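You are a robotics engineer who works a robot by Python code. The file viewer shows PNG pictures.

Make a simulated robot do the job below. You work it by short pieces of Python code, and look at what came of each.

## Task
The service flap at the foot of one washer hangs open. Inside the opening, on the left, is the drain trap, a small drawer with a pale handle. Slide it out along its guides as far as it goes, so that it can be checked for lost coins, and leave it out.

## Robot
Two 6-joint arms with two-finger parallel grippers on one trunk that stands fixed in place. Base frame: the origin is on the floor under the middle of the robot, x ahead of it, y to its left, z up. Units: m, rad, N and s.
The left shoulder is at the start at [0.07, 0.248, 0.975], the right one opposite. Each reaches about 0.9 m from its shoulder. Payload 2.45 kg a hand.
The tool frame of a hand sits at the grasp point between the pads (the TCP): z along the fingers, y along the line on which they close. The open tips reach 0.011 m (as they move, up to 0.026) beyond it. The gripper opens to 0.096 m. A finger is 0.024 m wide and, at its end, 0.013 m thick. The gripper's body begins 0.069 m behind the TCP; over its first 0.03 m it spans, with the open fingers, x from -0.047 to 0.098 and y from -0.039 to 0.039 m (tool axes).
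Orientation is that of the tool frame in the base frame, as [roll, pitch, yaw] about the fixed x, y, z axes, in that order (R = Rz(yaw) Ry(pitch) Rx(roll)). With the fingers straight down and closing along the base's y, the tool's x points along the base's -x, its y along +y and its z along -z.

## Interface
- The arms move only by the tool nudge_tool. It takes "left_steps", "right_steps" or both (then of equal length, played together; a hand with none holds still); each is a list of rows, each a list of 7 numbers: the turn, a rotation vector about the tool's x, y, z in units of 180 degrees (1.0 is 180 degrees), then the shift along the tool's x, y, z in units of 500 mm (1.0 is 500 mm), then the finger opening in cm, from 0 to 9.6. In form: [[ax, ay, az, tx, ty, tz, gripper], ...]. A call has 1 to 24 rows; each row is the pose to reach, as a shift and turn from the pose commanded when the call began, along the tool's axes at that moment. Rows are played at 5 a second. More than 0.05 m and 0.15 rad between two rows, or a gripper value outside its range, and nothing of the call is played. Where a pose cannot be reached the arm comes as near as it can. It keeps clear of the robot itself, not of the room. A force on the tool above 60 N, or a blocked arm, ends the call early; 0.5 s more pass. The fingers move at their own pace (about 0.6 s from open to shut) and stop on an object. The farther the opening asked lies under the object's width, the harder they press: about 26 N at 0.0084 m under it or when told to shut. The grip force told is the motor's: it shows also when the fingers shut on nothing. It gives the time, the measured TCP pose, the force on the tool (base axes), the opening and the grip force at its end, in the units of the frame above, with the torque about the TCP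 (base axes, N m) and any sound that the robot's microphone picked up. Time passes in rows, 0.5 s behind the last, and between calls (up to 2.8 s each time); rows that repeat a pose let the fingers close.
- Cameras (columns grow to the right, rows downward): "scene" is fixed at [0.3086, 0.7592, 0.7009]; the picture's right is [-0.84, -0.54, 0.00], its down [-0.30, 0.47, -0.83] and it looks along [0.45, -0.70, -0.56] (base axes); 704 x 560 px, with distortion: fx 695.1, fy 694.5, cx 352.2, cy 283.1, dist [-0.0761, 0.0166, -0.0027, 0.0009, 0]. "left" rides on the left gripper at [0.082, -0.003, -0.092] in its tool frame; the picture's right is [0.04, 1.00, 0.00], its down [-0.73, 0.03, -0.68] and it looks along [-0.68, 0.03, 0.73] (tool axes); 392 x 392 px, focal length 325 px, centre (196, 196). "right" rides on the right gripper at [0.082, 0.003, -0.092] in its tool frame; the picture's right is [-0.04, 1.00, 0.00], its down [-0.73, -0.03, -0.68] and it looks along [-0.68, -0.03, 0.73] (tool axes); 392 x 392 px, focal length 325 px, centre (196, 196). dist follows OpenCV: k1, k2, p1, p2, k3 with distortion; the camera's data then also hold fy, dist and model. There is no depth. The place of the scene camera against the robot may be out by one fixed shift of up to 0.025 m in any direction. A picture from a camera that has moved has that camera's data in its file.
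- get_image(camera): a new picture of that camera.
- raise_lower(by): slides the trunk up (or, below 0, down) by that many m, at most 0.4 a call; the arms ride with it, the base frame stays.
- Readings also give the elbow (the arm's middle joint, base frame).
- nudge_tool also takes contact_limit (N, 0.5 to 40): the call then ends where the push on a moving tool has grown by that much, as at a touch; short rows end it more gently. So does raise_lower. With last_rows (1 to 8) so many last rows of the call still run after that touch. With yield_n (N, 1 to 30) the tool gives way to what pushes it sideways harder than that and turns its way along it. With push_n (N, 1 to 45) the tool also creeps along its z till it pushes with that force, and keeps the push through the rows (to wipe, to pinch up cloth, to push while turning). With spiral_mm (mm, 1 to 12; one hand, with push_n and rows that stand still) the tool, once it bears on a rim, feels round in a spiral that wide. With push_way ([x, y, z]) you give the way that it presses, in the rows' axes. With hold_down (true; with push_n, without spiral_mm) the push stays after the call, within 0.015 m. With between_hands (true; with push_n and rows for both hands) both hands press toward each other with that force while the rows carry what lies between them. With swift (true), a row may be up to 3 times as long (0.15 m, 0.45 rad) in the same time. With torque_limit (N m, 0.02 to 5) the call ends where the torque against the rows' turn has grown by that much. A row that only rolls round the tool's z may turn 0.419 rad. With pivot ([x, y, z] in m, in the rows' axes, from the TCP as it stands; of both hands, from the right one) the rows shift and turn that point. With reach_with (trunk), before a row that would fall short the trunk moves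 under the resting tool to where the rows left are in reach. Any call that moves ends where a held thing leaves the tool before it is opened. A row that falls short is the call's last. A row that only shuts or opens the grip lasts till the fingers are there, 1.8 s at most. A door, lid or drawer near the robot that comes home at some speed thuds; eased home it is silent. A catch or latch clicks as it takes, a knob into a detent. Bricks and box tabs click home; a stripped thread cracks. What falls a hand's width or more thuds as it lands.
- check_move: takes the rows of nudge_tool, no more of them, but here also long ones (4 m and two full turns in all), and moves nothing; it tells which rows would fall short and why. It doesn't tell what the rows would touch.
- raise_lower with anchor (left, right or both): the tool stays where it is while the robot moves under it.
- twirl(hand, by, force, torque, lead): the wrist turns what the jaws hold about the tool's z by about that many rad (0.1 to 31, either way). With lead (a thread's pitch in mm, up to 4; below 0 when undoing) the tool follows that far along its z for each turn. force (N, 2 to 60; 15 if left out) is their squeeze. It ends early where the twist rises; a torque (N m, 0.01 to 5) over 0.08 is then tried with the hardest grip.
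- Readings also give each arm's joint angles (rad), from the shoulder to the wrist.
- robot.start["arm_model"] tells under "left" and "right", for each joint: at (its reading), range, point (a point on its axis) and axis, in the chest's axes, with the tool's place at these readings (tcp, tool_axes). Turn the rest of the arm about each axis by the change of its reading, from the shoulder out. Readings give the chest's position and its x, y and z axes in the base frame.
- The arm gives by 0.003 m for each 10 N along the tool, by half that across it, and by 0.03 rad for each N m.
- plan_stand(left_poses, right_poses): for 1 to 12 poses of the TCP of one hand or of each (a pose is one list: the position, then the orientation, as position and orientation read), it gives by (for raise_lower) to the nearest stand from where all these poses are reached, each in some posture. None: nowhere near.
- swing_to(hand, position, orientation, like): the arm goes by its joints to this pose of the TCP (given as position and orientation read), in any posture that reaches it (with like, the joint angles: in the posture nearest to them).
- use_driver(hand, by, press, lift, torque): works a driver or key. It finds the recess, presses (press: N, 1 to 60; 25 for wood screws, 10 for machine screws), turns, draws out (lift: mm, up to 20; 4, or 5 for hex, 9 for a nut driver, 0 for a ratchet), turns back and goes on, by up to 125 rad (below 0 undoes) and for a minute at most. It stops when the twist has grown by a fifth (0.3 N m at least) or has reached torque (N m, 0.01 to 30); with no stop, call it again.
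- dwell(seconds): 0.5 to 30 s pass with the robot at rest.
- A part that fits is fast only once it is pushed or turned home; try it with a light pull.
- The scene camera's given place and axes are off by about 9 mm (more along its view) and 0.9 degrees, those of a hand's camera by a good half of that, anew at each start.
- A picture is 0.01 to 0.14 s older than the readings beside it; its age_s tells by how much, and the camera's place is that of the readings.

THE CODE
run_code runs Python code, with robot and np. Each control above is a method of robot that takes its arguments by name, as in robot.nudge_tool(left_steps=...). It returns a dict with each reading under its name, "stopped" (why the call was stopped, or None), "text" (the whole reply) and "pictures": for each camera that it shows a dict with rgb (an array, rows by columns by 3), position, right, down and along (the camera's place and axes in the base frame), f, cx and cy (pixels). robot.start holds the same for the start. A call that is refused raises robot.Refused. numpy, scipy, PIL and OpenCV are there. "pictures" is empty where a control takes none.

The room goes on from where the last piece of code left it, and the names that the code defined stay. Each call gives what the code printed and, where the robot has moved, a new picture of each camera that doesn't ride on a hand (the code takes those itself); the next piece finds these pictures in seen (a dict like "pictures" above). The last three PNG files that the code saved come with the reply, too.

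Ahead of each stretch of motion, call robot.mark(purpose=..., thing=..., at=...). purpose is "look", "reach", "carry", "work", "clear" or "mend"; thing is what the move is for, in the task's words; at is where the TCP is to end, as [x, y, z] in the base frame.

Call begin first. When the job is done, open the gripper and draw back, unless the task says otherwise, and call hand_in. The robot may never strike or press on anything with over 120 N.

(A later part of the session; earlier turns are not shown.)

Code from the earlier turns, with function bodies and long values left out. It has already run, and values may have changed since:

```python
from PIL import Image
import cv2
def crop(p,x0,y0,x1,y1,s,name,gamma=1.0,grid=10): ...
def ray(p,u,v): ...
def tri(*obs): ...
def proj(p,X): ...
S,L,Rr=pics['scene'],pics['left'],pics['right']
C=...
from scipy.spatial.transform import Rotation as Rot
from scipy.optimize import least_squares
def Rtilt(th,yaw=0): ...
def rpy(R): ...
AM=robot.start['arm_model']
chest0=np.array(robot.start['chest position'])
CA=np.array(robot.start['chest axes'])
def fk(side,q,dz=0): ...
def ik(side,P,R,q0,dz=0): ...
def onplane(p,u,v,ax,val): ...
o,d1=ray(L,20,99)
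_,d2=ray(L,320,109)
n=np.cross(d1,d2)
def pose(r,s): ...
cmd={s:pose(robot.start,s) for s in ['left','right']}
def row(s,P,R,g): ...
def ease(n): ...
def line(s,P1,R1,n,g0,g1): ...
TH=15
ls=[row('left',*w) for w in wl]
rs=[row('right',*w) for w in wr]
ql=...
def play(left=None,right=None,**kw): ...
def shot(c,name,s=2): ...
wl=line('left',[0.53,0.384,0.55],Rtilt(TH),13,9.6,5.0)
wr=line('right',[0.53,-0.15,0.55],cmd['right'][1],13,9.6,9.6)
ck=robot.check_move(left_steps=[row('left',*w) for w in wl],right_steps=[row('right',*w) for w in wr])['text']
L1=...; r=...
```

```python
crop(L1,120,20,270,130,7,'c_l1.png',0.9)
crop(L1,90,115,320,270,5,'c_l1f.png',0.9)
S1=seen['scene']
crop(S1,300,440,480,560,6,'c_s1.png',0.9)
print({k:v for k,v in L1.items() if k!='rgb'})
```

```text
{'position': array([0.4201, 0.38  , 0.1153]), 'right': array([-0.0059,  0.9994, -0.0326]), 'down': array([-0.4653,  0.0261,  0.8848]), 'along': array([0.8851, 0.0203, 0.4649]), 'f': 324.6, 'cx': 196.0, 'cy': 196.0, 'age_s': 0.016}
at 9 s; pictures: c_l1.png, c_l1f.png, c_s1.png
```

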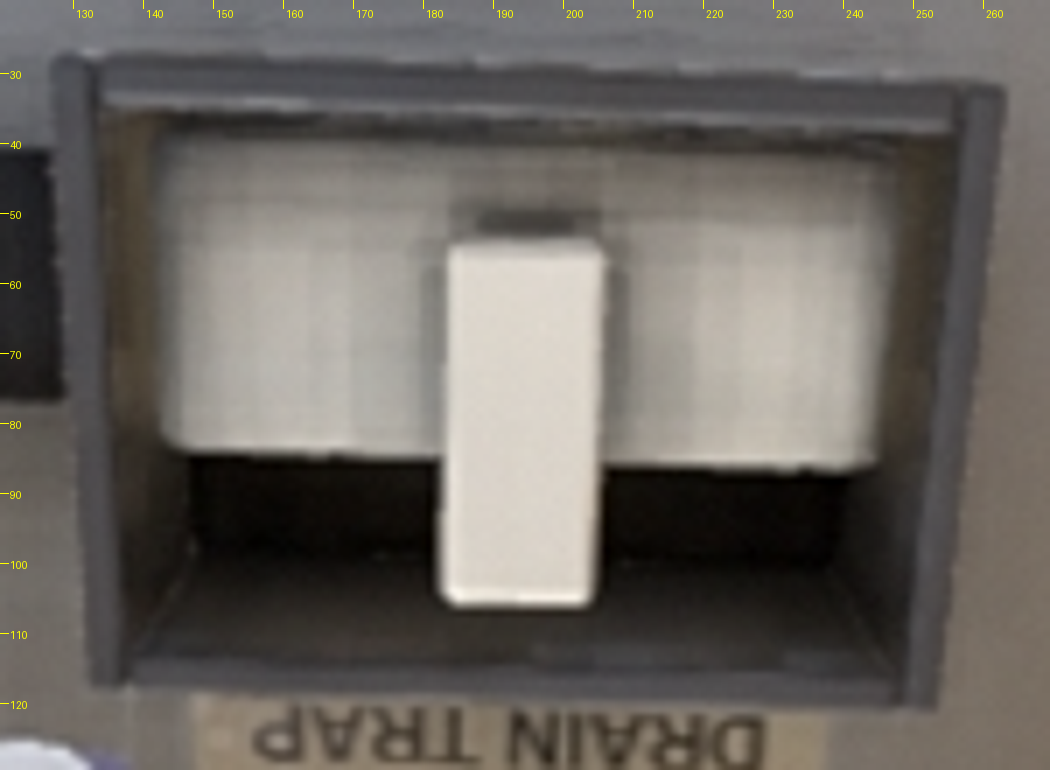

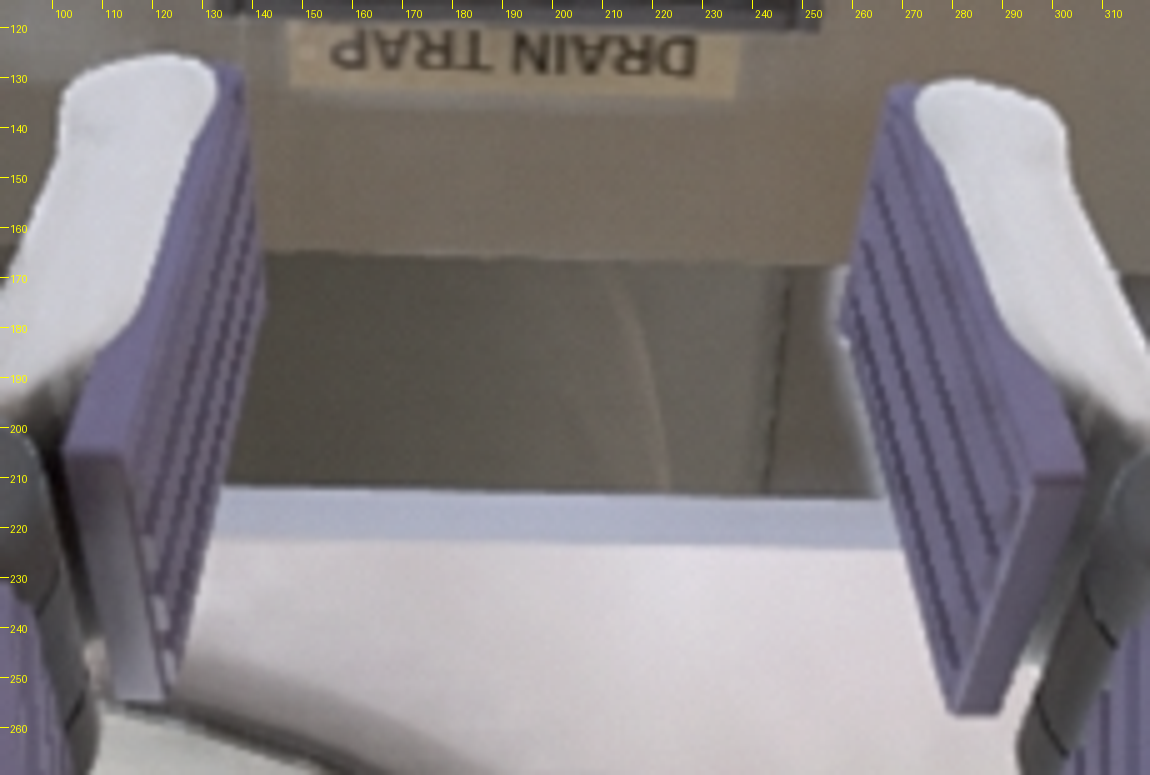

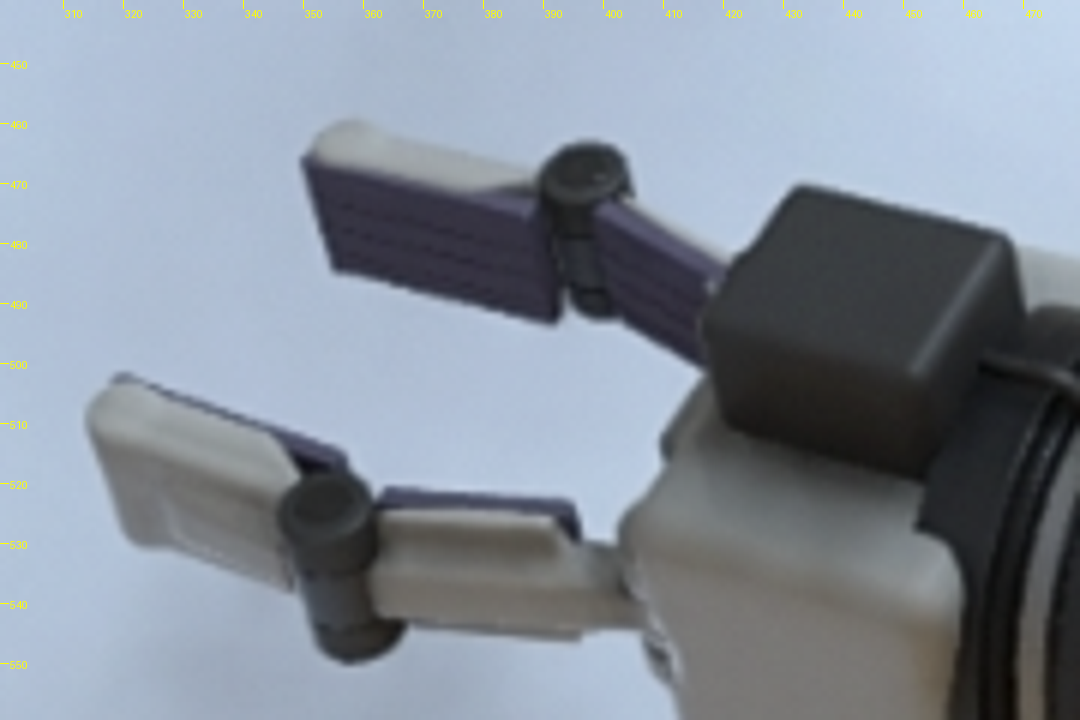

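```python
C1={'hFTL':(253.5,121),'hFTR':(132.5,117.5),'hFBL':(263,31.7),'hFBR':(127,27.5),'kFTL':(204.3,106.2),'kFTR':(182,105.8),'kFBL':(206,54.5),'kFBR':(183.3,54),'drawerTR':(142.5,83.7),'drawerBR':(141.5,38.5)}
for k,uv in C1.items(): print(k,*tri((L,*C[k][1]),(L1,*uv)),*tri((S,*C[k][0]),(L1,*uv)))
print('drawerTL',*tri((L,202.7,295.7),(L1,245,87)))
P1,Rl1=pose(r,'left');P0,Rl0=pose(robot.start,'left')
def totool(p,P,R): return dict(position=R.T@(p['position']-P),right=R.T@p['right'],down=R.T@p['down'],along=R.T@p['along'],f=p['f'],cx=p['cx'],cy=p['cy'])
T1=totool(L1,P1,Rl1);T0=totool(L,P0,Rl0);print(T1,T0)
pads={'tn':((138,127.5),(267.5,132)),'tf':((142.5,176),(257.3,180)),'bn':((114,205.7),(296,210)),'bf':((122.5,254.5),(280.5,257.5))}
for k,(a,b) in pads.items(): print(k,onplane(T1,*a,1,-0.02475),onplane(T1,*b,1,0.02475))
pads0={'tn':((66.5,146.5),(337,155)),'tf':((80.5,196),(319.5,201.5)),'bf':((40,287.5),(362,294))}
for k,(a,b) in pads0.items(): print(k,onplane(T0,*a,1,-0.048),onplane(T0,*b,1,0.048))
```

```text
hFTL [0.7494 0.442  0.2   ] [0.0015, 0.0015] [0.7493 0.4488 0.1966] [0.0062, 0.0062]
hFTR [0.7499 0.3197 0.2003] [0.0003, 0.0003] [0.7467 0.3284 0.1948] [0.0087, 0.0087]
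hFBL [0.7521 0.4422 0.1185] [0.0011, 0.0011] [0.7502 0.4487 0.1147] [0.0067, 0.0067]
hFBR [0.7522 0.3195 0.119 ] [0.0001, 0.0001] [0.7468 0.3284 0.1145] [0.009, 0.009]
kFTL [0.7442 0.3917 0.1855] [0.0007, 0.0007] [0.7448 0.3987 0.1816] [0.0074, 0.0074]
kFTR [0.7441 0.3707 0.1857] [0.0003, 0.0003] [0.7442 0.3781 0.181 ] [0.009, 0.009]
kFBL [0.7468 0.3911 0.1388] [0.0008, 0.0008] [0.746  0.3985 0.1347] [0.0077, 0.0077]
kFBR [0.7465 0.3704 0.139 ] [0.0005, 0.0005] [0.7456 0.3782 0.1346] [0.0085, 0.0085]
drawerTR [0.7595 0.3312 0.1685] [0.0009, 0.0009] [0.7577 0.3393 0.1631] [0.0099, 0.0099]
drawerBR [0.7598 0.3307 0.1278] [0.0004, 0.0004] [0.7578 0.3395 0.1231] [0.0093, 0.0093]
drawerTL [0.7583 0.4309 0.1684] [0.0019, 0.0019]
{'position': array([ 0.0824, -0.0027, -0.0909]), 'right': array([0.0391, 0.9992, 0.0006]), 'down': array([-0.7334,  0.0291, -0.6792]), 'along': array([-0.6787,  0.0261,  0.7339]), 'f': 324.6, 'cx': 196.0, 'cy': 196.0} {'position': array([ 0.08  , -0.0044, -0.0914]), 'right': array([0.0385, 0.9992, 0.001 ]), 'down': array([-0.733 ,  0.029 , -0.6796]), 'along': array([-0.6791,  0.0255,  0.7336]), 'f': 324.6, 'cx': 196.0, 'cy': 196.0}
tn [ 0.0086 -0.0248  0.031 ] [0.0224 0.0248 0.0082]
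tf [-0.0181 -0.0248  0.0309] [0.0007 0.0248 0.0079]
bn [ 0.013  -0.0248 -0.0211] [ 0.0252  0.0248 -0.0332]
bf [-0.0103 -0.0248 -0.0218] [ 0.0064  0.0248 -0.0339]
tn [ 0.0127 -0.048   0.0052] [0.0145 0.048  0.0028]
tf [-0.0115 -0.048   0.0054] [-0.0073  0.048   0.0018]
bf [-0.0083 -0.048  -0.0385] [-0.0047  0.048  -0.0406]
at 9 s; pictures: none, as the robot has not moved
```

```python
def adj(p,dt,dr,Rf=np.eye(3)):
    q=dict(p);Rm=Rot.from_rotvec(Rf@dr).as_matrix()
    q['position']=p['position']+Rf@dt
    for k in('right','down','along'): q[k]=Rm@p[k]
    return q
def fromtool(T,P,R): return dict(position=P+R@T['position'],right=R@T['right'],down=R@T['down'],along=R@T['along'],f=T['f'],cx=196.,cy=196.)
Tn=dict(T1);Tn['position']=np.array([0.082,-0.003,-0.092])
views=[(P0,Rl0,{k:v[1] for k,v in C.items() if k in C1}),(P1,Rl1,C1)]
sobs={k:C[k][0] for k in C1}
names=list(C1)
X0=np.array([tri((L,*C[k][1]),(L1,*C1[k]))[0] for k in names])
# scene sightings of pad corners: (pose, gap, side, xsign, tip?, uv)
spad=[(P1,Rl1,0.0495,-1,-1,1,(349.8,466)),(P1,Rl1,0.0495,-1,1,1,(355,484.3)),(P1,Rl1,0.0495,-1,1,0,(392,493.5)),(P1,Rl1,0.0495,1,-1,1,(320.5,501.5))]
def solve(views,spad,verbose=True):
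    nv=len(views)
    def unpack(x): return x[:6],x[6:12],x[12:17],x[17:17+6*nv].reshape(nv,6),x[17+6*nv:].reshape(-1,3)
    def f(x):
        h,s,g,v,X=unpack(x);T=adj(Tn,h[:3],h[3:]);Sc=adj(S,s[:3],s[3:]);res=[h[:3]/0.003,h[3:]/0.006,s[:3]/0.012,s[3:]/0.01,(v[:,:3]/0.001).ravel(),(v[:,3:]/0.003).ravel()]
        hw,z1,ln,z0,dg=g
        res.append([(hw-0.011)/0.001,(z1-0.021)/0.005,(ln-0.04)/0.005,(z0-0.010)/0.0015,dg/0.001])
        for i,(P,R,ob) in enumerate(views):
            c=fromtool(T,P+v[i,:3],Rot.from_rotvec(v[i,3:]).as_matrix()@R)
            for k,uv in ob.items(): res.append((proj(c,X[names.index(k)])-uv)/0.7)
        for k,uv in sobs.items(): res.append((proj(Sc,X[names.index(k)])-uv)/1.0)
        for pd,gap,zt in((pads,0.0495,z1),(pads0,0.0959,z0)):
            for k,(a,b) in pd.items():
                for sg,uv in((-1,a),(1,b)):
                    res.append((proj(T,[hw if k[1]=='n' else -hw,sg*(gap+dg)/2,zt-(ln if k[0]=='b' else 0)])-uv)/2.0)
        for P,R,gap,sg,xs,tip,uv in spad:
            res.append((proj(Sc,P+R@[xs*hw,sg*(gap+dg)/2,z1-(0 if tip else ln)])-uv)/1.5)
        return np.concatenate([np.ravel(a) for a in res])
    x0=np.r_[np.zeros(12),0.011,0.021,0.04,0.01,0,np.zeros(6*nv),X0.ravel()]
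    s=least_squares(f,x0,loss='soft_l1',x_scale=0.003);h,sc,g,v,X=unpack(s.x)
    if verbose:
        print('cost',s.cost,'hand',h,'scene',sc,'pad',g);print(np.round(s.fun,1)[-60:])
        for k,x in zip(names,X): print(k,x)
    return adj(Tn,h[:3],h[3:]),adj(S,sc[:3],sc[3:]),g,dict(zip(names,X))
Tc,Sc,g,XX=solve(views,spad)
```

```text
cost 18.41576415836751 hand [-0.0043 -0.0023  0.0038 -0.0018  0.0055  0.0027] scene [-0.0034 -0.0038 -0.0024 -0.0175 -0.0027 -0.0106] pad [0.0115 0.0219 0.0428 0.0086 0.0021]
[ 1.2 -0.3 -0.  -0.1 -0.3  0.9 -0.4  0.1 -0.4  0.  -0.5 -0.2  0.   0.8
  0.8 -0.5  0.   0.1  0.3 -0.2  0.7 -0.8  0.3 -0.3 -0.9  0.6  0.8  0.4
 -0.8 -0.4  0.9 -0.8  1.2  0.1 -1.2  0.2  1.3  0.2 -1.6  0.3 -0.5 -0.2
  1.  -0.4 -0.8 -0.8  0.3 -0.5  0.9  0.5 -1.5  0.2  0.1  0.1 -0.1 -0.2
 -0.4  0.4 -0.1 -0.2]
hFTL [0.7419 0.4386 0.199 ]
hFTR [0.7415 0.32   0.1986]
hFBL [0.7405 0.4385 0.1204]
hFBR [0.7394 0.3205 0.1205]
kFTL [0.7371 0.3897 0.1848]
kFTR [0.7368 0.3693 0.1847]
kFBL [0.7372 0.3894 0.1397]
kFBR [0.7371 0.3694 0.1397]
drawerTR [0.7508 0.331  0.1678]
drawerBR [0.7496 0.3312 0.1288]
at 9 s; pictures: none, as the robot has not moved
```

```python
TH=8
robot.mark(purpose='reach',thing='drain trap handle',at=[0.722,0.380,0.163])
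# measured pose reads about (-0.001,-0.002,+0.001) from the commanded one
wl=line('left',[0.675,0.381,0.163],Rtilt(TH),7,5.0,5.0)
ck=robot.check_move(left_steps=[row('left',*w) for w in wl])['text'];print(ck)
assert 'every row is in reach' in ck
r=play(wl)
L2=shot('left','l2.png',3);P2,Rl2=pose(r,'left')
c=fromtool(Tc,P2,Rl2)
for k in names: print(k,proj(c,XX[k]))
```

```text
every row is in reach
t: 11.0
left_position: [0.6732, 0.3811, 0.1639]
left_orientation: [-3.114, 1.432, -3.119]
left_contact_force: [1.3, 0.2, 0.1]
left_wrist_torque: [0.03, 0.01, 0.02]
left_finger_gap: 0.0495
left_finger_force: 0.0
left_joint angles: [1.395, 0.279, 0.0, 1.328, -0.29, 1.379, 0.07]
left_elbow: [0.4229, 0.3525, 0.5006]
right_position: [0.5271, -0.1517, 0.1731]
right_orientation: [-3.139, -0.002, 3.141]
right_contact_force: [-0.1, -0.7, 0.6]
right_wrist_torque: [0.01, 0.0, 0.01]
right_finger_gap: 0.0958
right_finger_force: 0.1
right_joint angles: [1.88, -0.255, 0.0, 1.655, 0.339, -0.225, -0.086]
right_elbow: [0.4281, -0.153, 0.6778]
left joints allow a turn about the tool's z of: [2.967, -2.793]
trunk travel left (down, up): [-0.08, 0.76]
chest position: [0.002, 0.0001, 0.5976]
chest axes: [[1.0, 0.0, -0.0044], [0.0, 1.0, -0.0011], [0.0044, 0.0011, 1.0]]
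hFTL [292.8403 178.9574]
hFTR [ 94.1495 172.1342]
hFBL [328.7513  35.0556]
hFBR [70.3229 24.4095]
kFTL [213.7553 158.927 ]
kFTR [177.427 157.758]
kFBL [219.7137  75.8918]
kFBR [178.389   74.4209]
drawerTR [110.5605 117.0355]
drawerBR [101.8723  41.6813]
at 11 s; pictures: scene, l2.png
```

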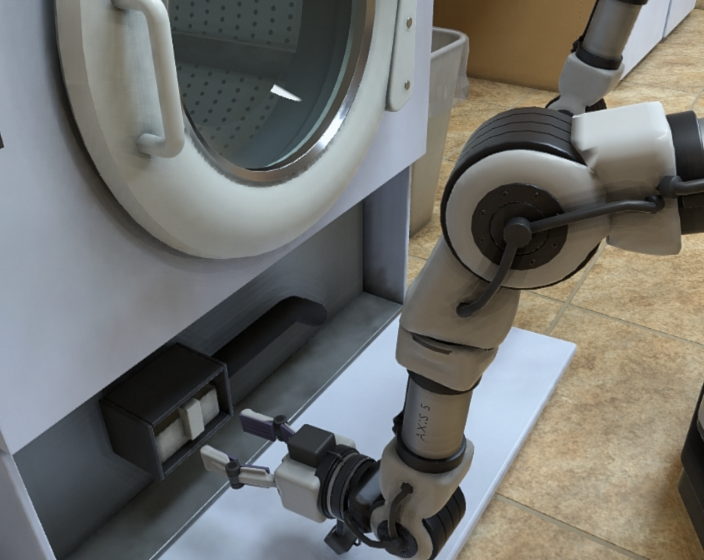

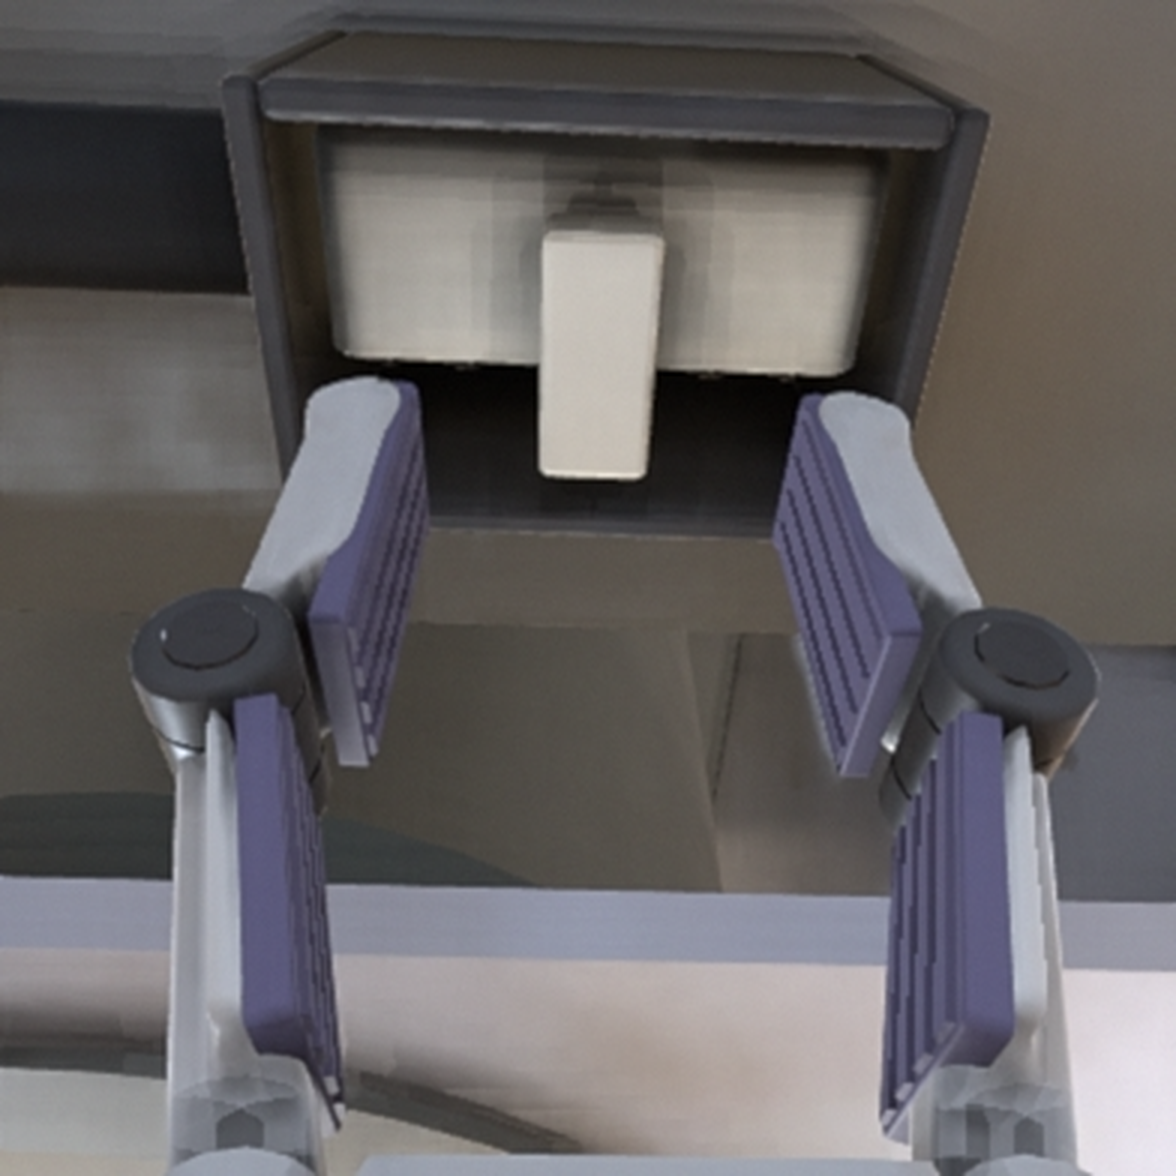

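```python
C2={'kFTL':(215.3,159.3),'kFTR':(179.3,158.7),'kFBL':(221.3,78),'kFBR':(180.3,76.7),'hFBL':(329.7,37.3),'hFBR':(73.7,25.7),'drawerTR':(111.8,118.7)}
views2=views+[(P2,Rl2,C2)]
Tc,Sc,g,XX=solve(views2,spad)
S2=seen['scene']
for sg in(-1,1):
    for xs in(-1,1): print(sg,xs,proj(Sc,P2+Rl2@[xs*g[0],sg*0.0255,g[1]]))
crop(S2,140,380,300,500,7,'c_s2.png',0.8)
print(cmd['left'][0],Rl2)
```

```text
cost 19.30120810543935 hand [-0.0039 -0.0025  0.0037 -0.0028  0.0041  0.0019] scene [-0.0046 -0.0031 -0.0011 -0.0175 -0.0032 -0.0094] pad [0.0116 0.022  0.0429 0.0087 0.0024]
[-0.2  0.2  0.2 -0.1 -0.3  0.9 -0.4  0.1 -0.4 -0.  -0.9 -0.2 -0.2  0.8
  0.7 -0.4  0.1  0.1  0.4 -0.2  1.1 -0.8  0.3 -0.3 -0.9  0.5  0.8  0.3
 -0.9 -0.4  1.  -0.8  1.2  0.1 -1.1  0.2  1.3  0.2 -1.5  0.3 -0.5 -0.2
  0.9 -0.4 -0.8 -0.8  0.3 -0.5  1.   0.6 -1.6  0.2  0.2  0.1 -0.  -0.2
 -0.4  0.4 -0.1 -0.2]
hFTL [0.7421 0.4393 0.1996]
hFTR [0.7418 0.3205 0.1992]
hFBL [0.7408 0.4391 0.1209]
hFBR [0.7404 0.3211 0.1208]
kFTL [0.7377 0.3903 0.1852]
kFTR [0.7371 0.37   0.1853]
kFBL [0.7374 0.39   0.1403]
kFBR [0.7371 0.37   0.1404]
drawerTR [0.7507 0.3313 0.1685]
drawerBR [0.75   0.3318 0.1293]
-1 -1 [238.3157 414.2224]
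-1 1 [242.4392 430.4827]
1 -1 [206.4316 443.2095]
1 1 [211.2778 459.744 ]
[0.675 0.381 0.163] [[-0.1383  0.0047  0.9904]
 [-0.0031  1.     -0.0052]
 [-0.9904 -0.0038 -0.1383]]
at 11 s; pictures: c_s2.png
```

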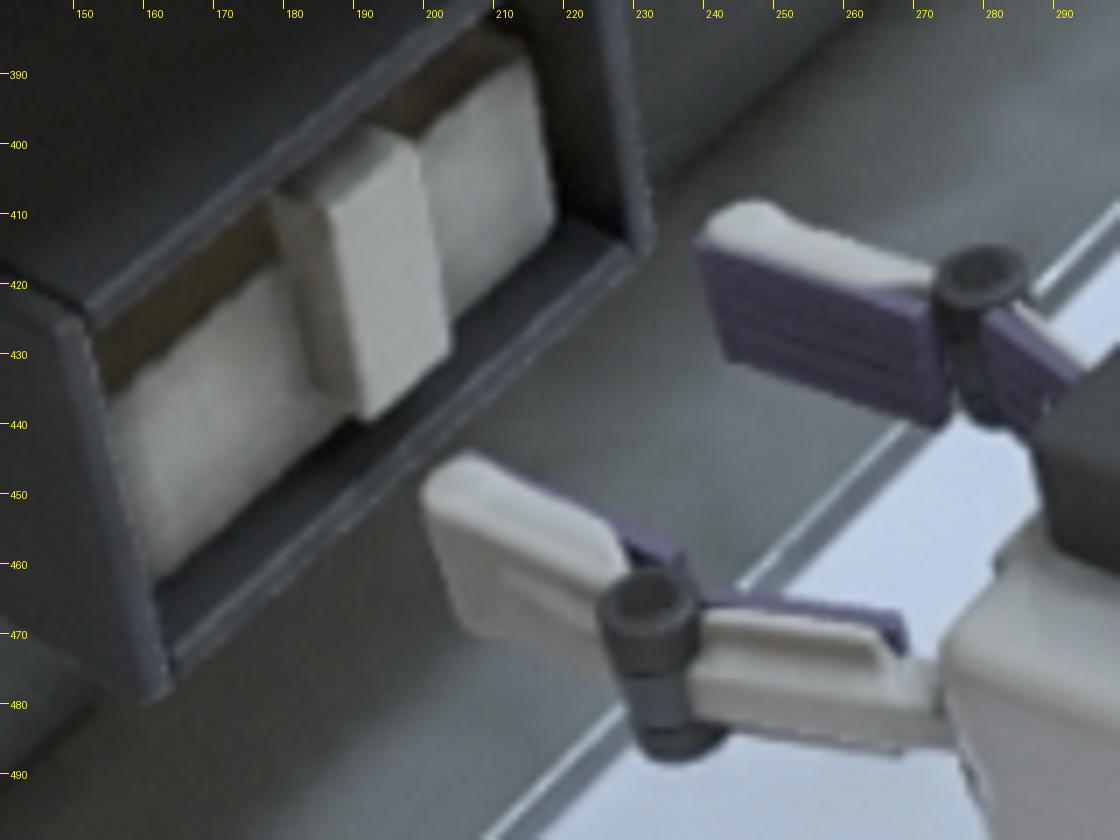

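```python
robot.mark(purpose='reach',thing='drain trap handle',at=[0.723,0.380,0.163])
wl=line('left',[0.7235,0.380,0.1625],Rtilt(TH),6,5.0,3.4)
r=play(wl,contact_limit=6)
if not r['stopped']:
    r=play([(cmd['left'][0],cmd['left'][1],0.0)])
L3=shot('left','l3.png',3);P3,Rl3=pose(r,'left')
crop(seen['scene'],140,380,300,500,7,'c_s2.png',0.8) if False else None
S3=robot.get_image(camera='scene')['pictures']['scene'];crop(S3,120,360,280,490,7,'c_s3.png',0.8)
```

```text
t: 13.7
left_position: [0.722, 0.3784, 0.1632]
left_orientation: [-3.123, 1.433, -3.127]
left_contact_force: [-0.3, 0.5, 0.4]
left_wrist_torque: [0.06, 0.01, 0.0]
left_finger_gap: 0.0333
left_finger_force: 0.1
left_joint angles: [1.36, 0.244, 0.0, 1.127, -0.262, 1.218, 0.113]
left_elbow: [0.4216, 0.3395, 0.4907]
right_position: [0.5271, -0.1517, 0.1729]
right_orientation: [-3.139, -0.002, 3.141]
right_contact_force: [-0.8, -0.1, 0.6]
right_wrist_torque: [0.0, 0.03, 0.0]
right_finger_gap: 0.0958
right_finger_force: 0.0
right_joint angles: [1.88, -0.255, 0.0, 1.655, 0.339, -0.225, -0.086]
right_elbow: [0.4281, -0.153, 0.6778]
left joints allow a turn about the tool's z of: [2.967, -2.793]
trunk travel left (down, up): [-0.08, 0.76]
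chest position: [0.0021, 0.0001, 0.5976]
chest axes: [[1.0, 0.0, -0.0045], [0.0, 1.0, -0.001], [0.0045, 0.001, 1.0]]
t: 14.2
left_position: [0.7226, 0.3809, 0.1636]
left_orientation: [-3.124, 1.433, -3.124]
left_contact_force: [1.4, 4.7, 0.4]
left_mean force: [0.61, 3.22, -0.01]
left_wrist_torque: [0.15, 0.01, 0.39]
left_finger_gap: 0.02
left_finger_force: 25.7
left_joint angles: [1.36, 0.246, 0.0, 1.127, -0.26, 1.218, 0.112]
left_elbow: [0.4203, 0.3407, 0.4918]
right_position: [0.5272, -0.1514, 0.1729]
right_orientation: [-3.139, -0.002, 3.141]
right_contact_force: [-1.3, 0.3, 0.0]
right_mean force: [0.08, -0.01, 0.23]
right_wrist_torque: [-0.04, 0.01, 0.02]
right_finger_gap: 0.0958
right_finger_force: 0.1
right_joint angles: [1.88, -0.255, 0.0, 1.655, 0.339, -0.225, -0.086]
right_elbow: [0.4281, -0.153, 0.6778]
left joints allow a turn about the tool's z of: [2.967, -2.793]
trunk travel left (down, up): [-0.08, 0.76]
chest position: [0.0021, 0.0002, 0.5976]
chest axes: [[1.0, 0.0004, -0.0045], [-0.0004, 1.0, -0.0011], [0.0045, 0.0011, 1.0]]
at 14 s; pictures: scene, l3.png, c_s3.png
```

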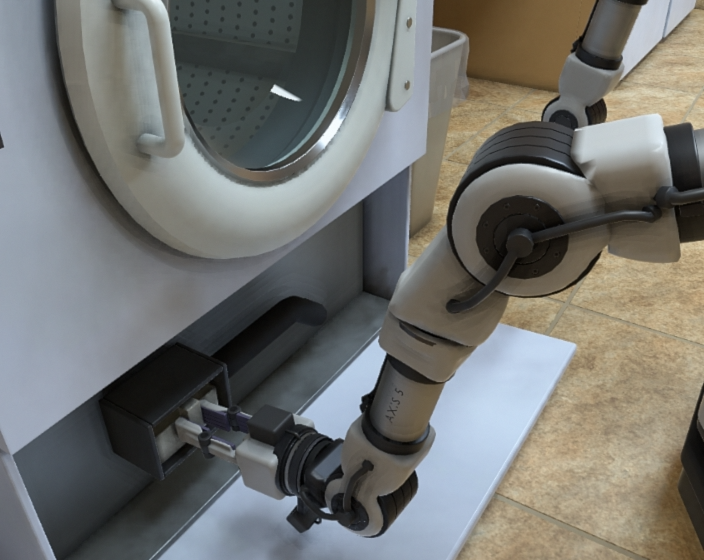

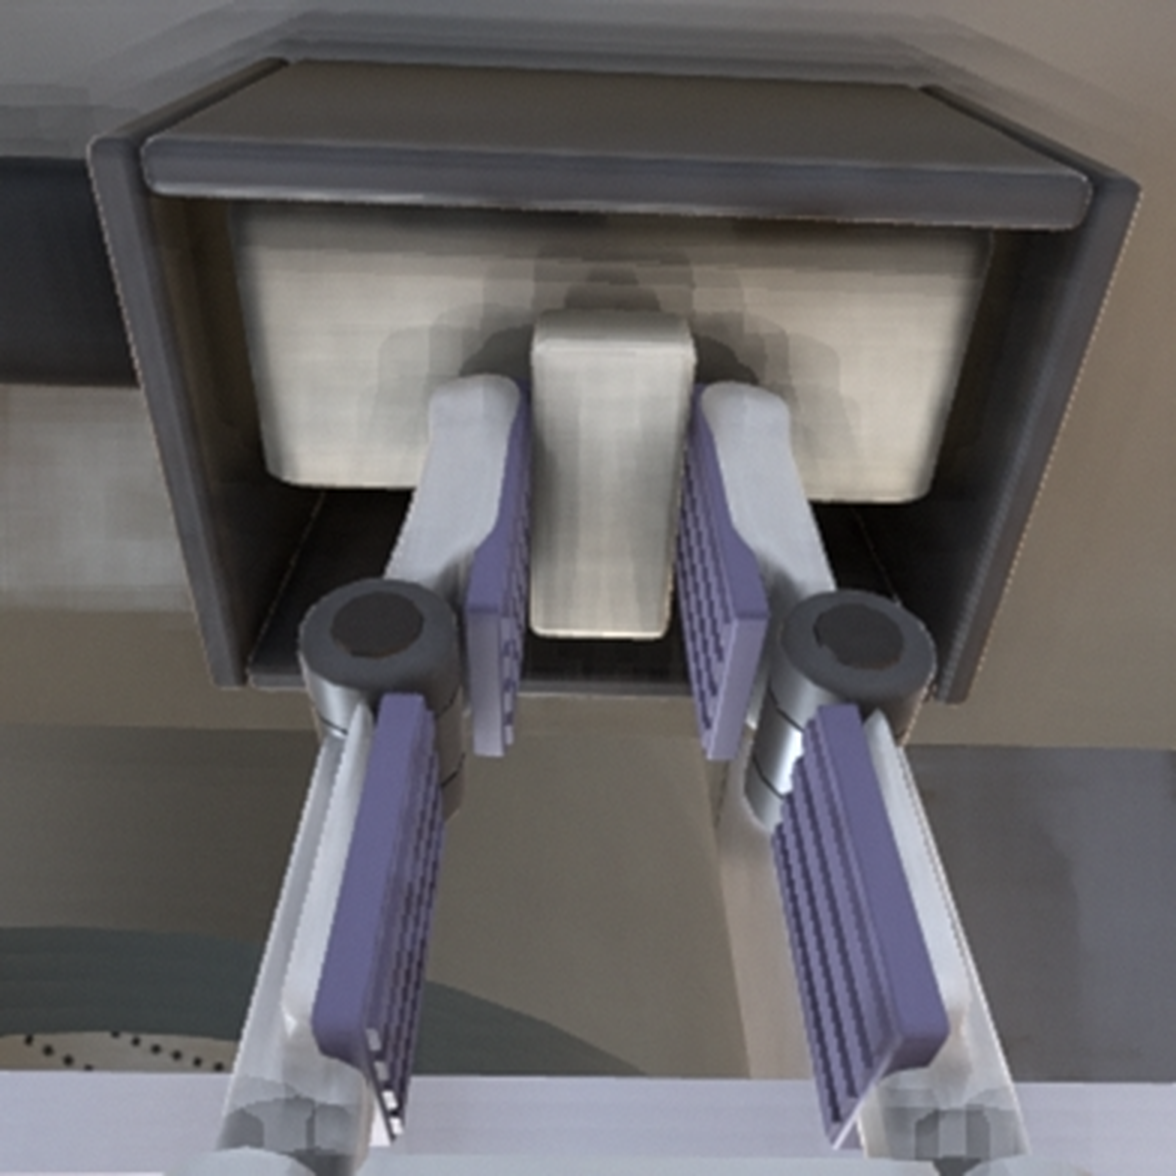

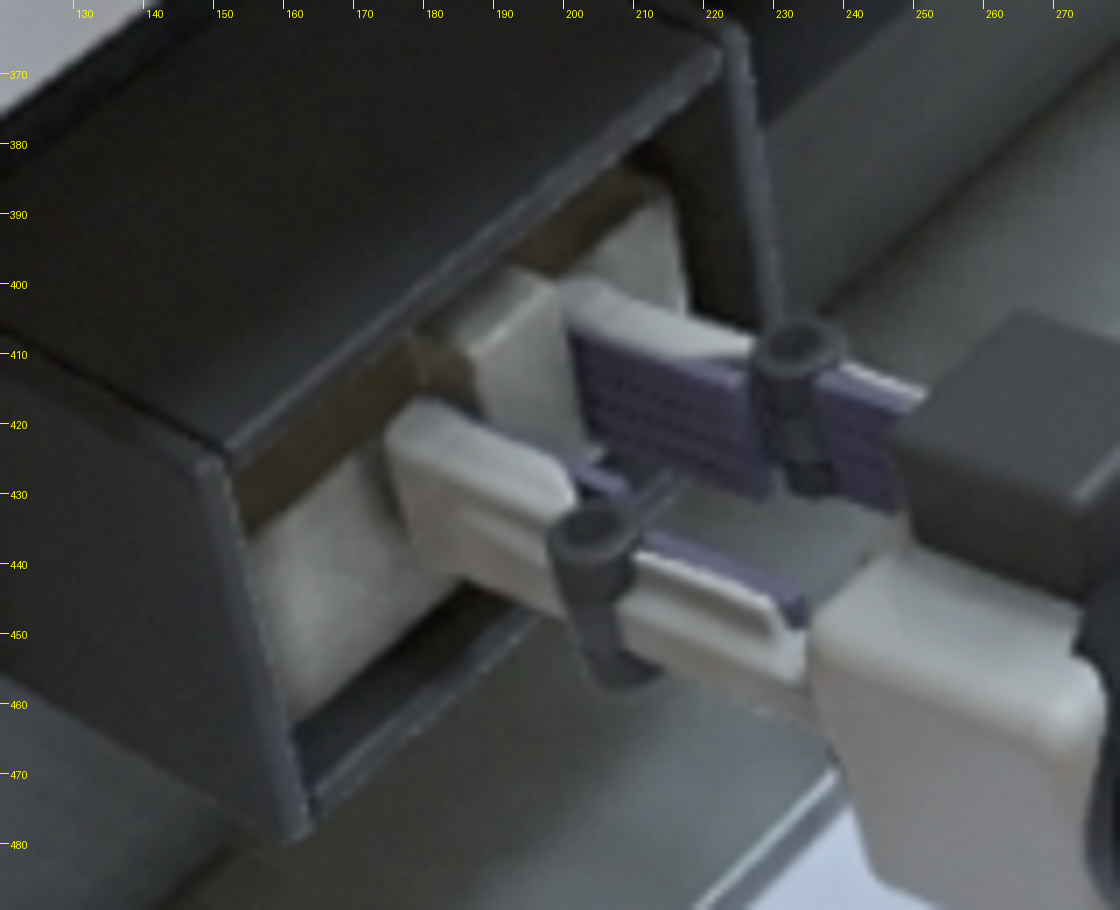

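```python
Pg,Rg=cmd['left']
robot.mark(purpose='work',thing='drain trap',at=[0.627,0.381,0.163])
wl=[(Pg+[-0.004*i,0.001,0],Rg,0.0) for i in range(1,25)]
r=play(wl,contact_limit=10,yield_n=5)
print(r['stopped'])
L4=shot('left','l4.png',3);P4,Rl4=pose(r,'left')
S4=robot.get_image(camera='scene')['pictures']['scene'];crop(S4,90,330,330,520,5,'c_s4.png',0.8)
```

```text
t: 19.4
left_position: [0.637, 0.3796, 0.1643]
left_orientation: [-3.134, 1.432, -3.134]
left_contact_force: [0.5, -0.1, 1.2]
left_wrist_torque: [0.02, 0.06, 0.27]
left_finger_gap: 0.02
left_finger_force: 26.0
left_joint angles: [1.403, 0.3, 0.0, 1.449, -0.302, 1.491, 0.037]
left_elbow: [0.4216, 0.3589, 0.508]
right_position: [0.527, -0.1518, 0.173]
right_orientation: [-3.139, -0.002, 3.141]
right_contact_force: [0.1, 0.6, 1.2]
right_wrist_torque: [-0.02, 0.01, 0.0]
right_finger_gap: 0.0958
right_finger_force: 0.1
right_joint angles: [1.88, -0.255, 0.0, 1.655, 0.339, -0.225, -0.086]
right_elbow: [0.4263, -0.1535, 0.6792]
left joints allow a turn about the tool's z of: [2.967, -2.967]
trunk travel left (down, up): [-0.081, 0.759]
chest position: [0.0018, 0.0, 0.5976]
chest axes: [[1.0, 0.0, -0.0042], [0.0, 1.0, -0.001], [0.0042, 0.001, 1.0]]
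stopped in row 24 (left hand): the force on the tool changed by as much as was asked; the commanded pose now lies on the row's line, as far along as the tool got
stopped in row 24 (left hand): the force on the tool changed by as much as was asked; the commanded pose now lies on the row's line, as far along as the tool got
at 19 s; pictures: scene, l4.png, c_s4.png
```

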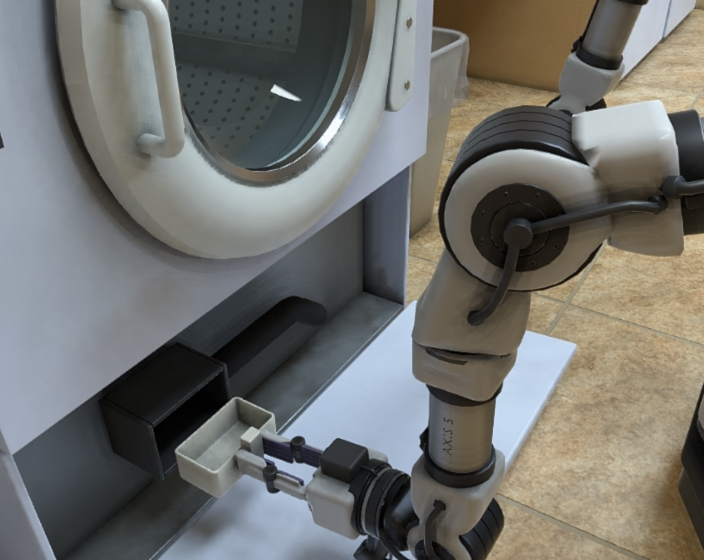

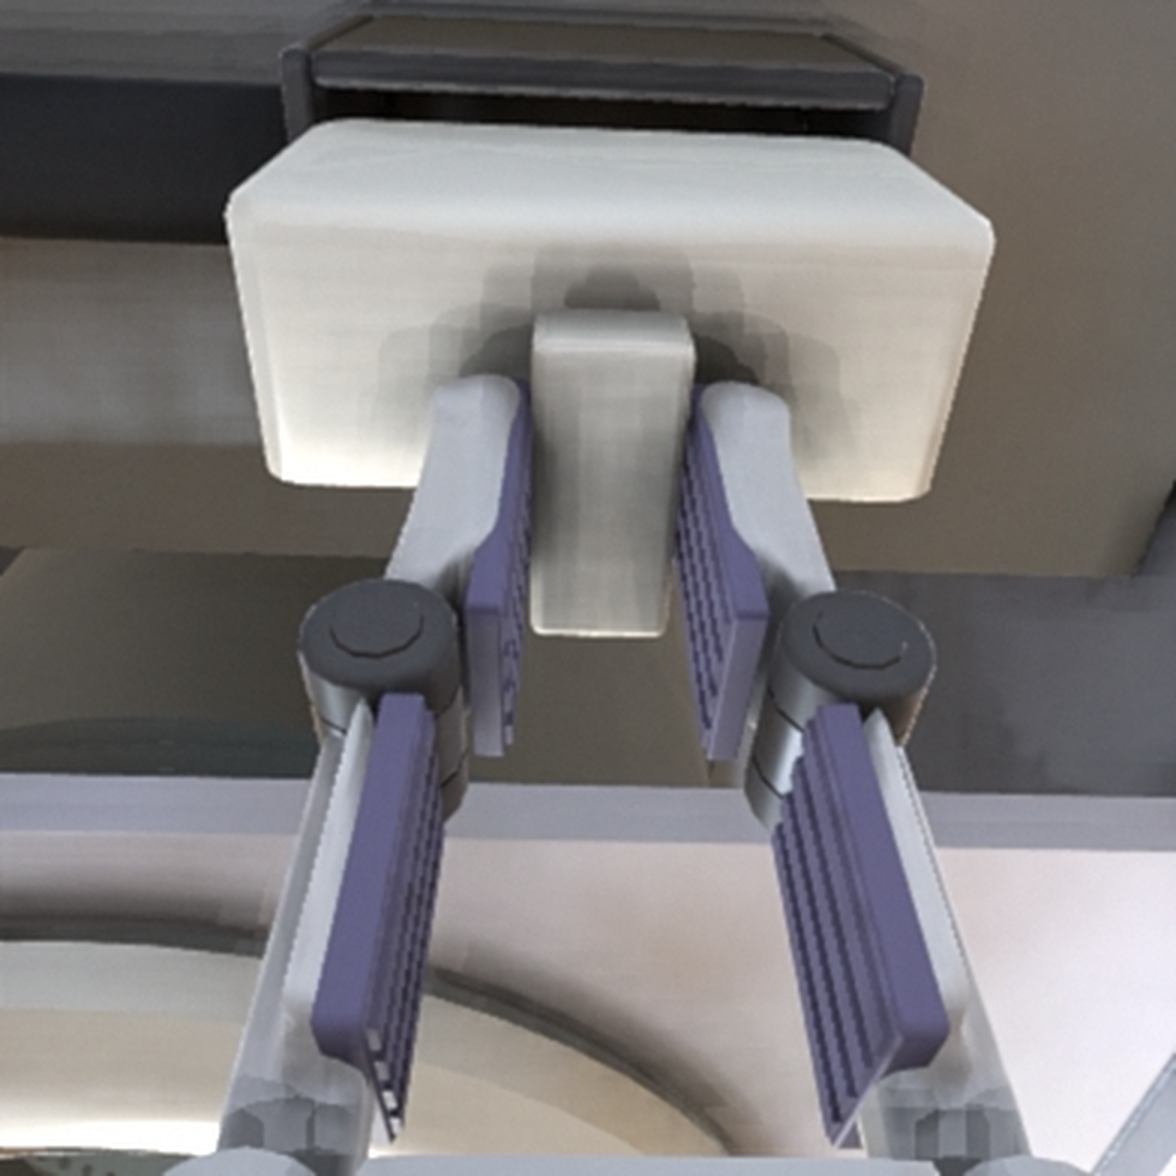

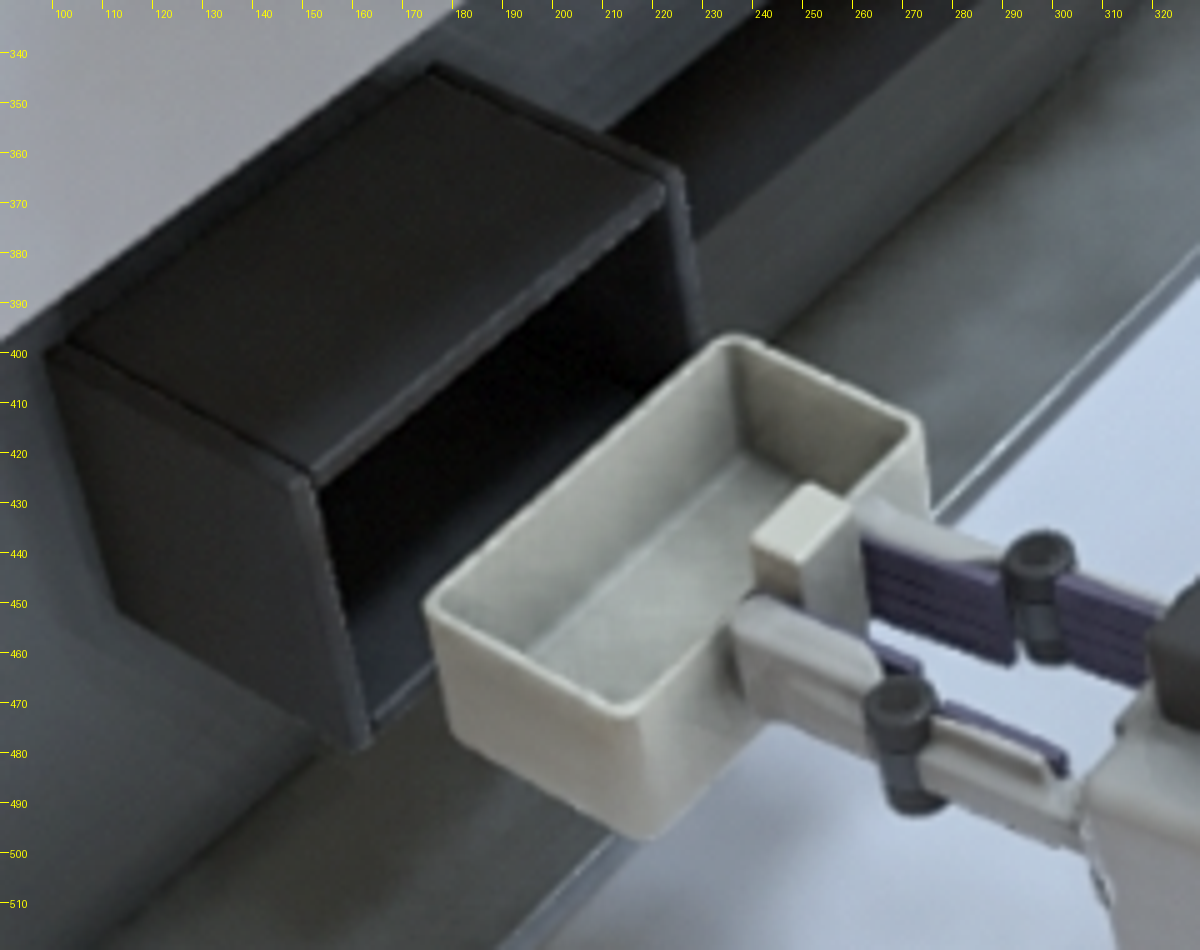

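```python
Pg,Rg=cmd['left']
robot.mark(purpose='work',thing='drain trap',at=[0.636,0.380,0.164])
wl=[(Pg+[-d,0,0],Rg,0.0) for d in (0.0015,0.003,0.003)]
r=robot.nudge_tool(left_steps=[row('left',*w) for w in wl]);print(r['text'])
cmd['left']=(wl[-1][0],Rg)
S5=robot.get_image(camera='scene')['pictures']['scene'];crop(S5,90,330,330,520,5,'c_s5.png',0.8)
def shift(a,b,box):
    x0,y0,x1,y1=box
    A=cv2.cvtColor(a['rgb'],cv2.COLOR_RGB2GRAY).astype(np.float32);B=cv2.cvtColor(b['rgb'],cv2.COLOR_RGB2GRAY).astype(np.float32)
    W=np.array([[1,0,x0],[0,1,y0]],np.float32)
    cc,W=cv2.findTransformECC(A[y0:y1,x0:x1],B,W,cv2.MOTION_TRANSLATION,(3,100,1e-6),None,1)
    return W[:,2]-[x0,y0],cc
print(shift(S4,S5,(170,420,225,480)),shift(S4,S5,(95,380,165,440)))
print('px per mm out',proj(Sc,[0.699,0.42,0.168])-proj(Sc,[0.70,0.42,0.168]))
```

```text
t: 20.0
left_position: [0.6369, 0.3796, 0.1643]
left_orientation: [-3.137, 1.431, -3.134]
left_contact_force: [7.2, 2.0, 0.4]
left_wrist_torque: [0.08, -0.13, 0.31]
left_finger_gap: 0.02
left_finger_force: 25.9
left_joint angles: [1.403, 0.3, 0.0, 1.452, -0.3, 1.492, 0.035]
left_elbow: [0.4216, 0.3589, 0.508]
right_position: [0.5272, -0.1517, 0.1728]
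right_orientation: [-3.139, -0.002, 3.141]
right_contact_force: [0.0, 0.2, -1.0]
right_wrist_torque: [-0.01, 0.03, 0.01]
right_finger_gap: 0.0958
right_finger_force: 0.1
right_joint angles: [1.88, -0.255, 0.0, 1.655, 0.339, -0.227, -0.086]
right_elbow: [0.4215, -0.1514, 0.6758]
left joints allow a turn about the tool's z of: [2.967, -2.967]
trunk travel left (down, up): [-0.081, 0.759]
chest position: [0.0022, 0.0002, 0.5976]
chest axes: [[1.0, -0.0002, -0.0046], [0.0002, 1.0, -0.0011], [0.0046, 0.0011, 1.0]]
(array([0.0633, 0.0344]), 0.9995120506288151) (array([ 0.0051, -0.0126]), 0.9990889830983354)
px per mm out [0.7273 0.3973]
at 20 s; pictures: scene, c_s5.png
```

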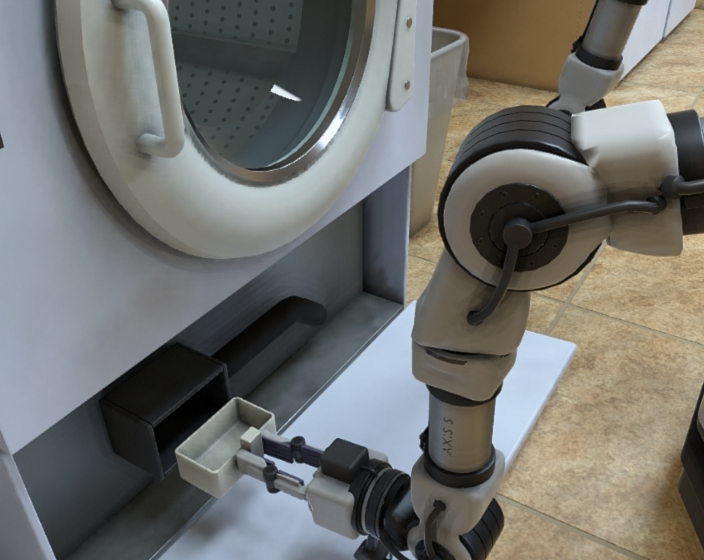

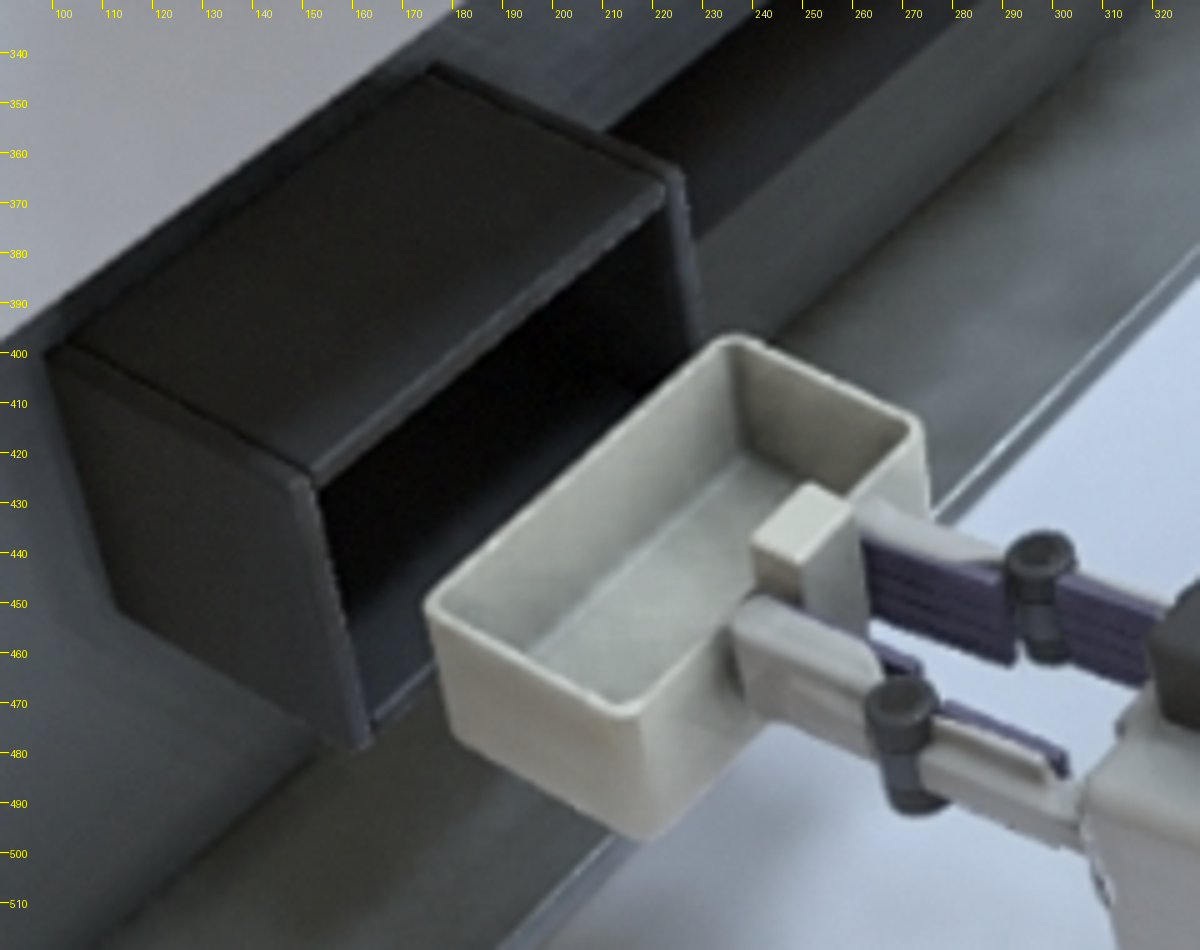

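```python
Pg,Rg=cmd['left']
robot.mark(purpose='clear',thing='drain trap',at=[0.53,0.381,0.19])
wl=[(Pg,Rg,4.6)]
for a in ease(6):
    wl.append((Pg+np.array([(0.53-Pg[0])*a,0,0.026*a*a]),Rg,4.6+5.0*a))
ck=robot.check_move(left_steps=[row('left',*w) for w in wl])['text'];print(ck)
assert 'every row is in reach' in ck
r=play(wl)
L6=shot('left','l6.png',2)
S6=robot.get_image(camera='scene')['pictures']['scene'];crop(S6,90,330,330,520,5,'c_s6.png',0.8)
print(shift(S5,S6,(170,420,225,480)),shift(S,S6,(440,295,470,320)))
```

```text
every row is in reach
t: 23.0
left_position: [0.5302, 0.3799, 0.1898]
left_orientation: [-3.123, 1.433, -3.123]
left_contact_force: [0.7, 0.0, -0.6]
left_wrist_torque: [-0.01, -0.03, -0.05]
left_finger_gap: 0.0959
left_finger_force: 0.1
left_joint angles: [1.442, 0.414, 0.0, 1.826, -0.424, 1.796, -0.103]
left_elbow: [0.4081, 0.4006, 0.5206]
right_position: [0.5271, -0.1518, 0.1729]
right_orientation: [-3.139, -0.002, 3.141]
right_contact_force: [-0.5, -0.4, -0.4]
right_wrist_torque: [0.01, 0.01, 0.01]
right_finger_gap: 0.0958
right_finger_force: 0.1
right_joint angles: [1.88, -0.255, 0.0, 1.655, 0.337, -0.227, -0.086]
right_elbow: [0.4255, -0.154, 0.6761]
left joints allow a turn about the tool's z of: [2.793, -2.967]
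trunk travel left (down, up): [-0.081, 0.759]
chest position: [0.0018, 0.0002, 0.5976]
chest axes: [[1.0, 0.0, -0.0041], [0.0, 1.0, -0.0012], [0.0041, 0.0012, 1.0]]
(array([0.0177, 0.0058]), 0.9992471048880921) (array([-11.9351,  -3.3403]), 0.9128298126816032)
at 23 s; pictures: scene, l6.png, c_s6.png
```

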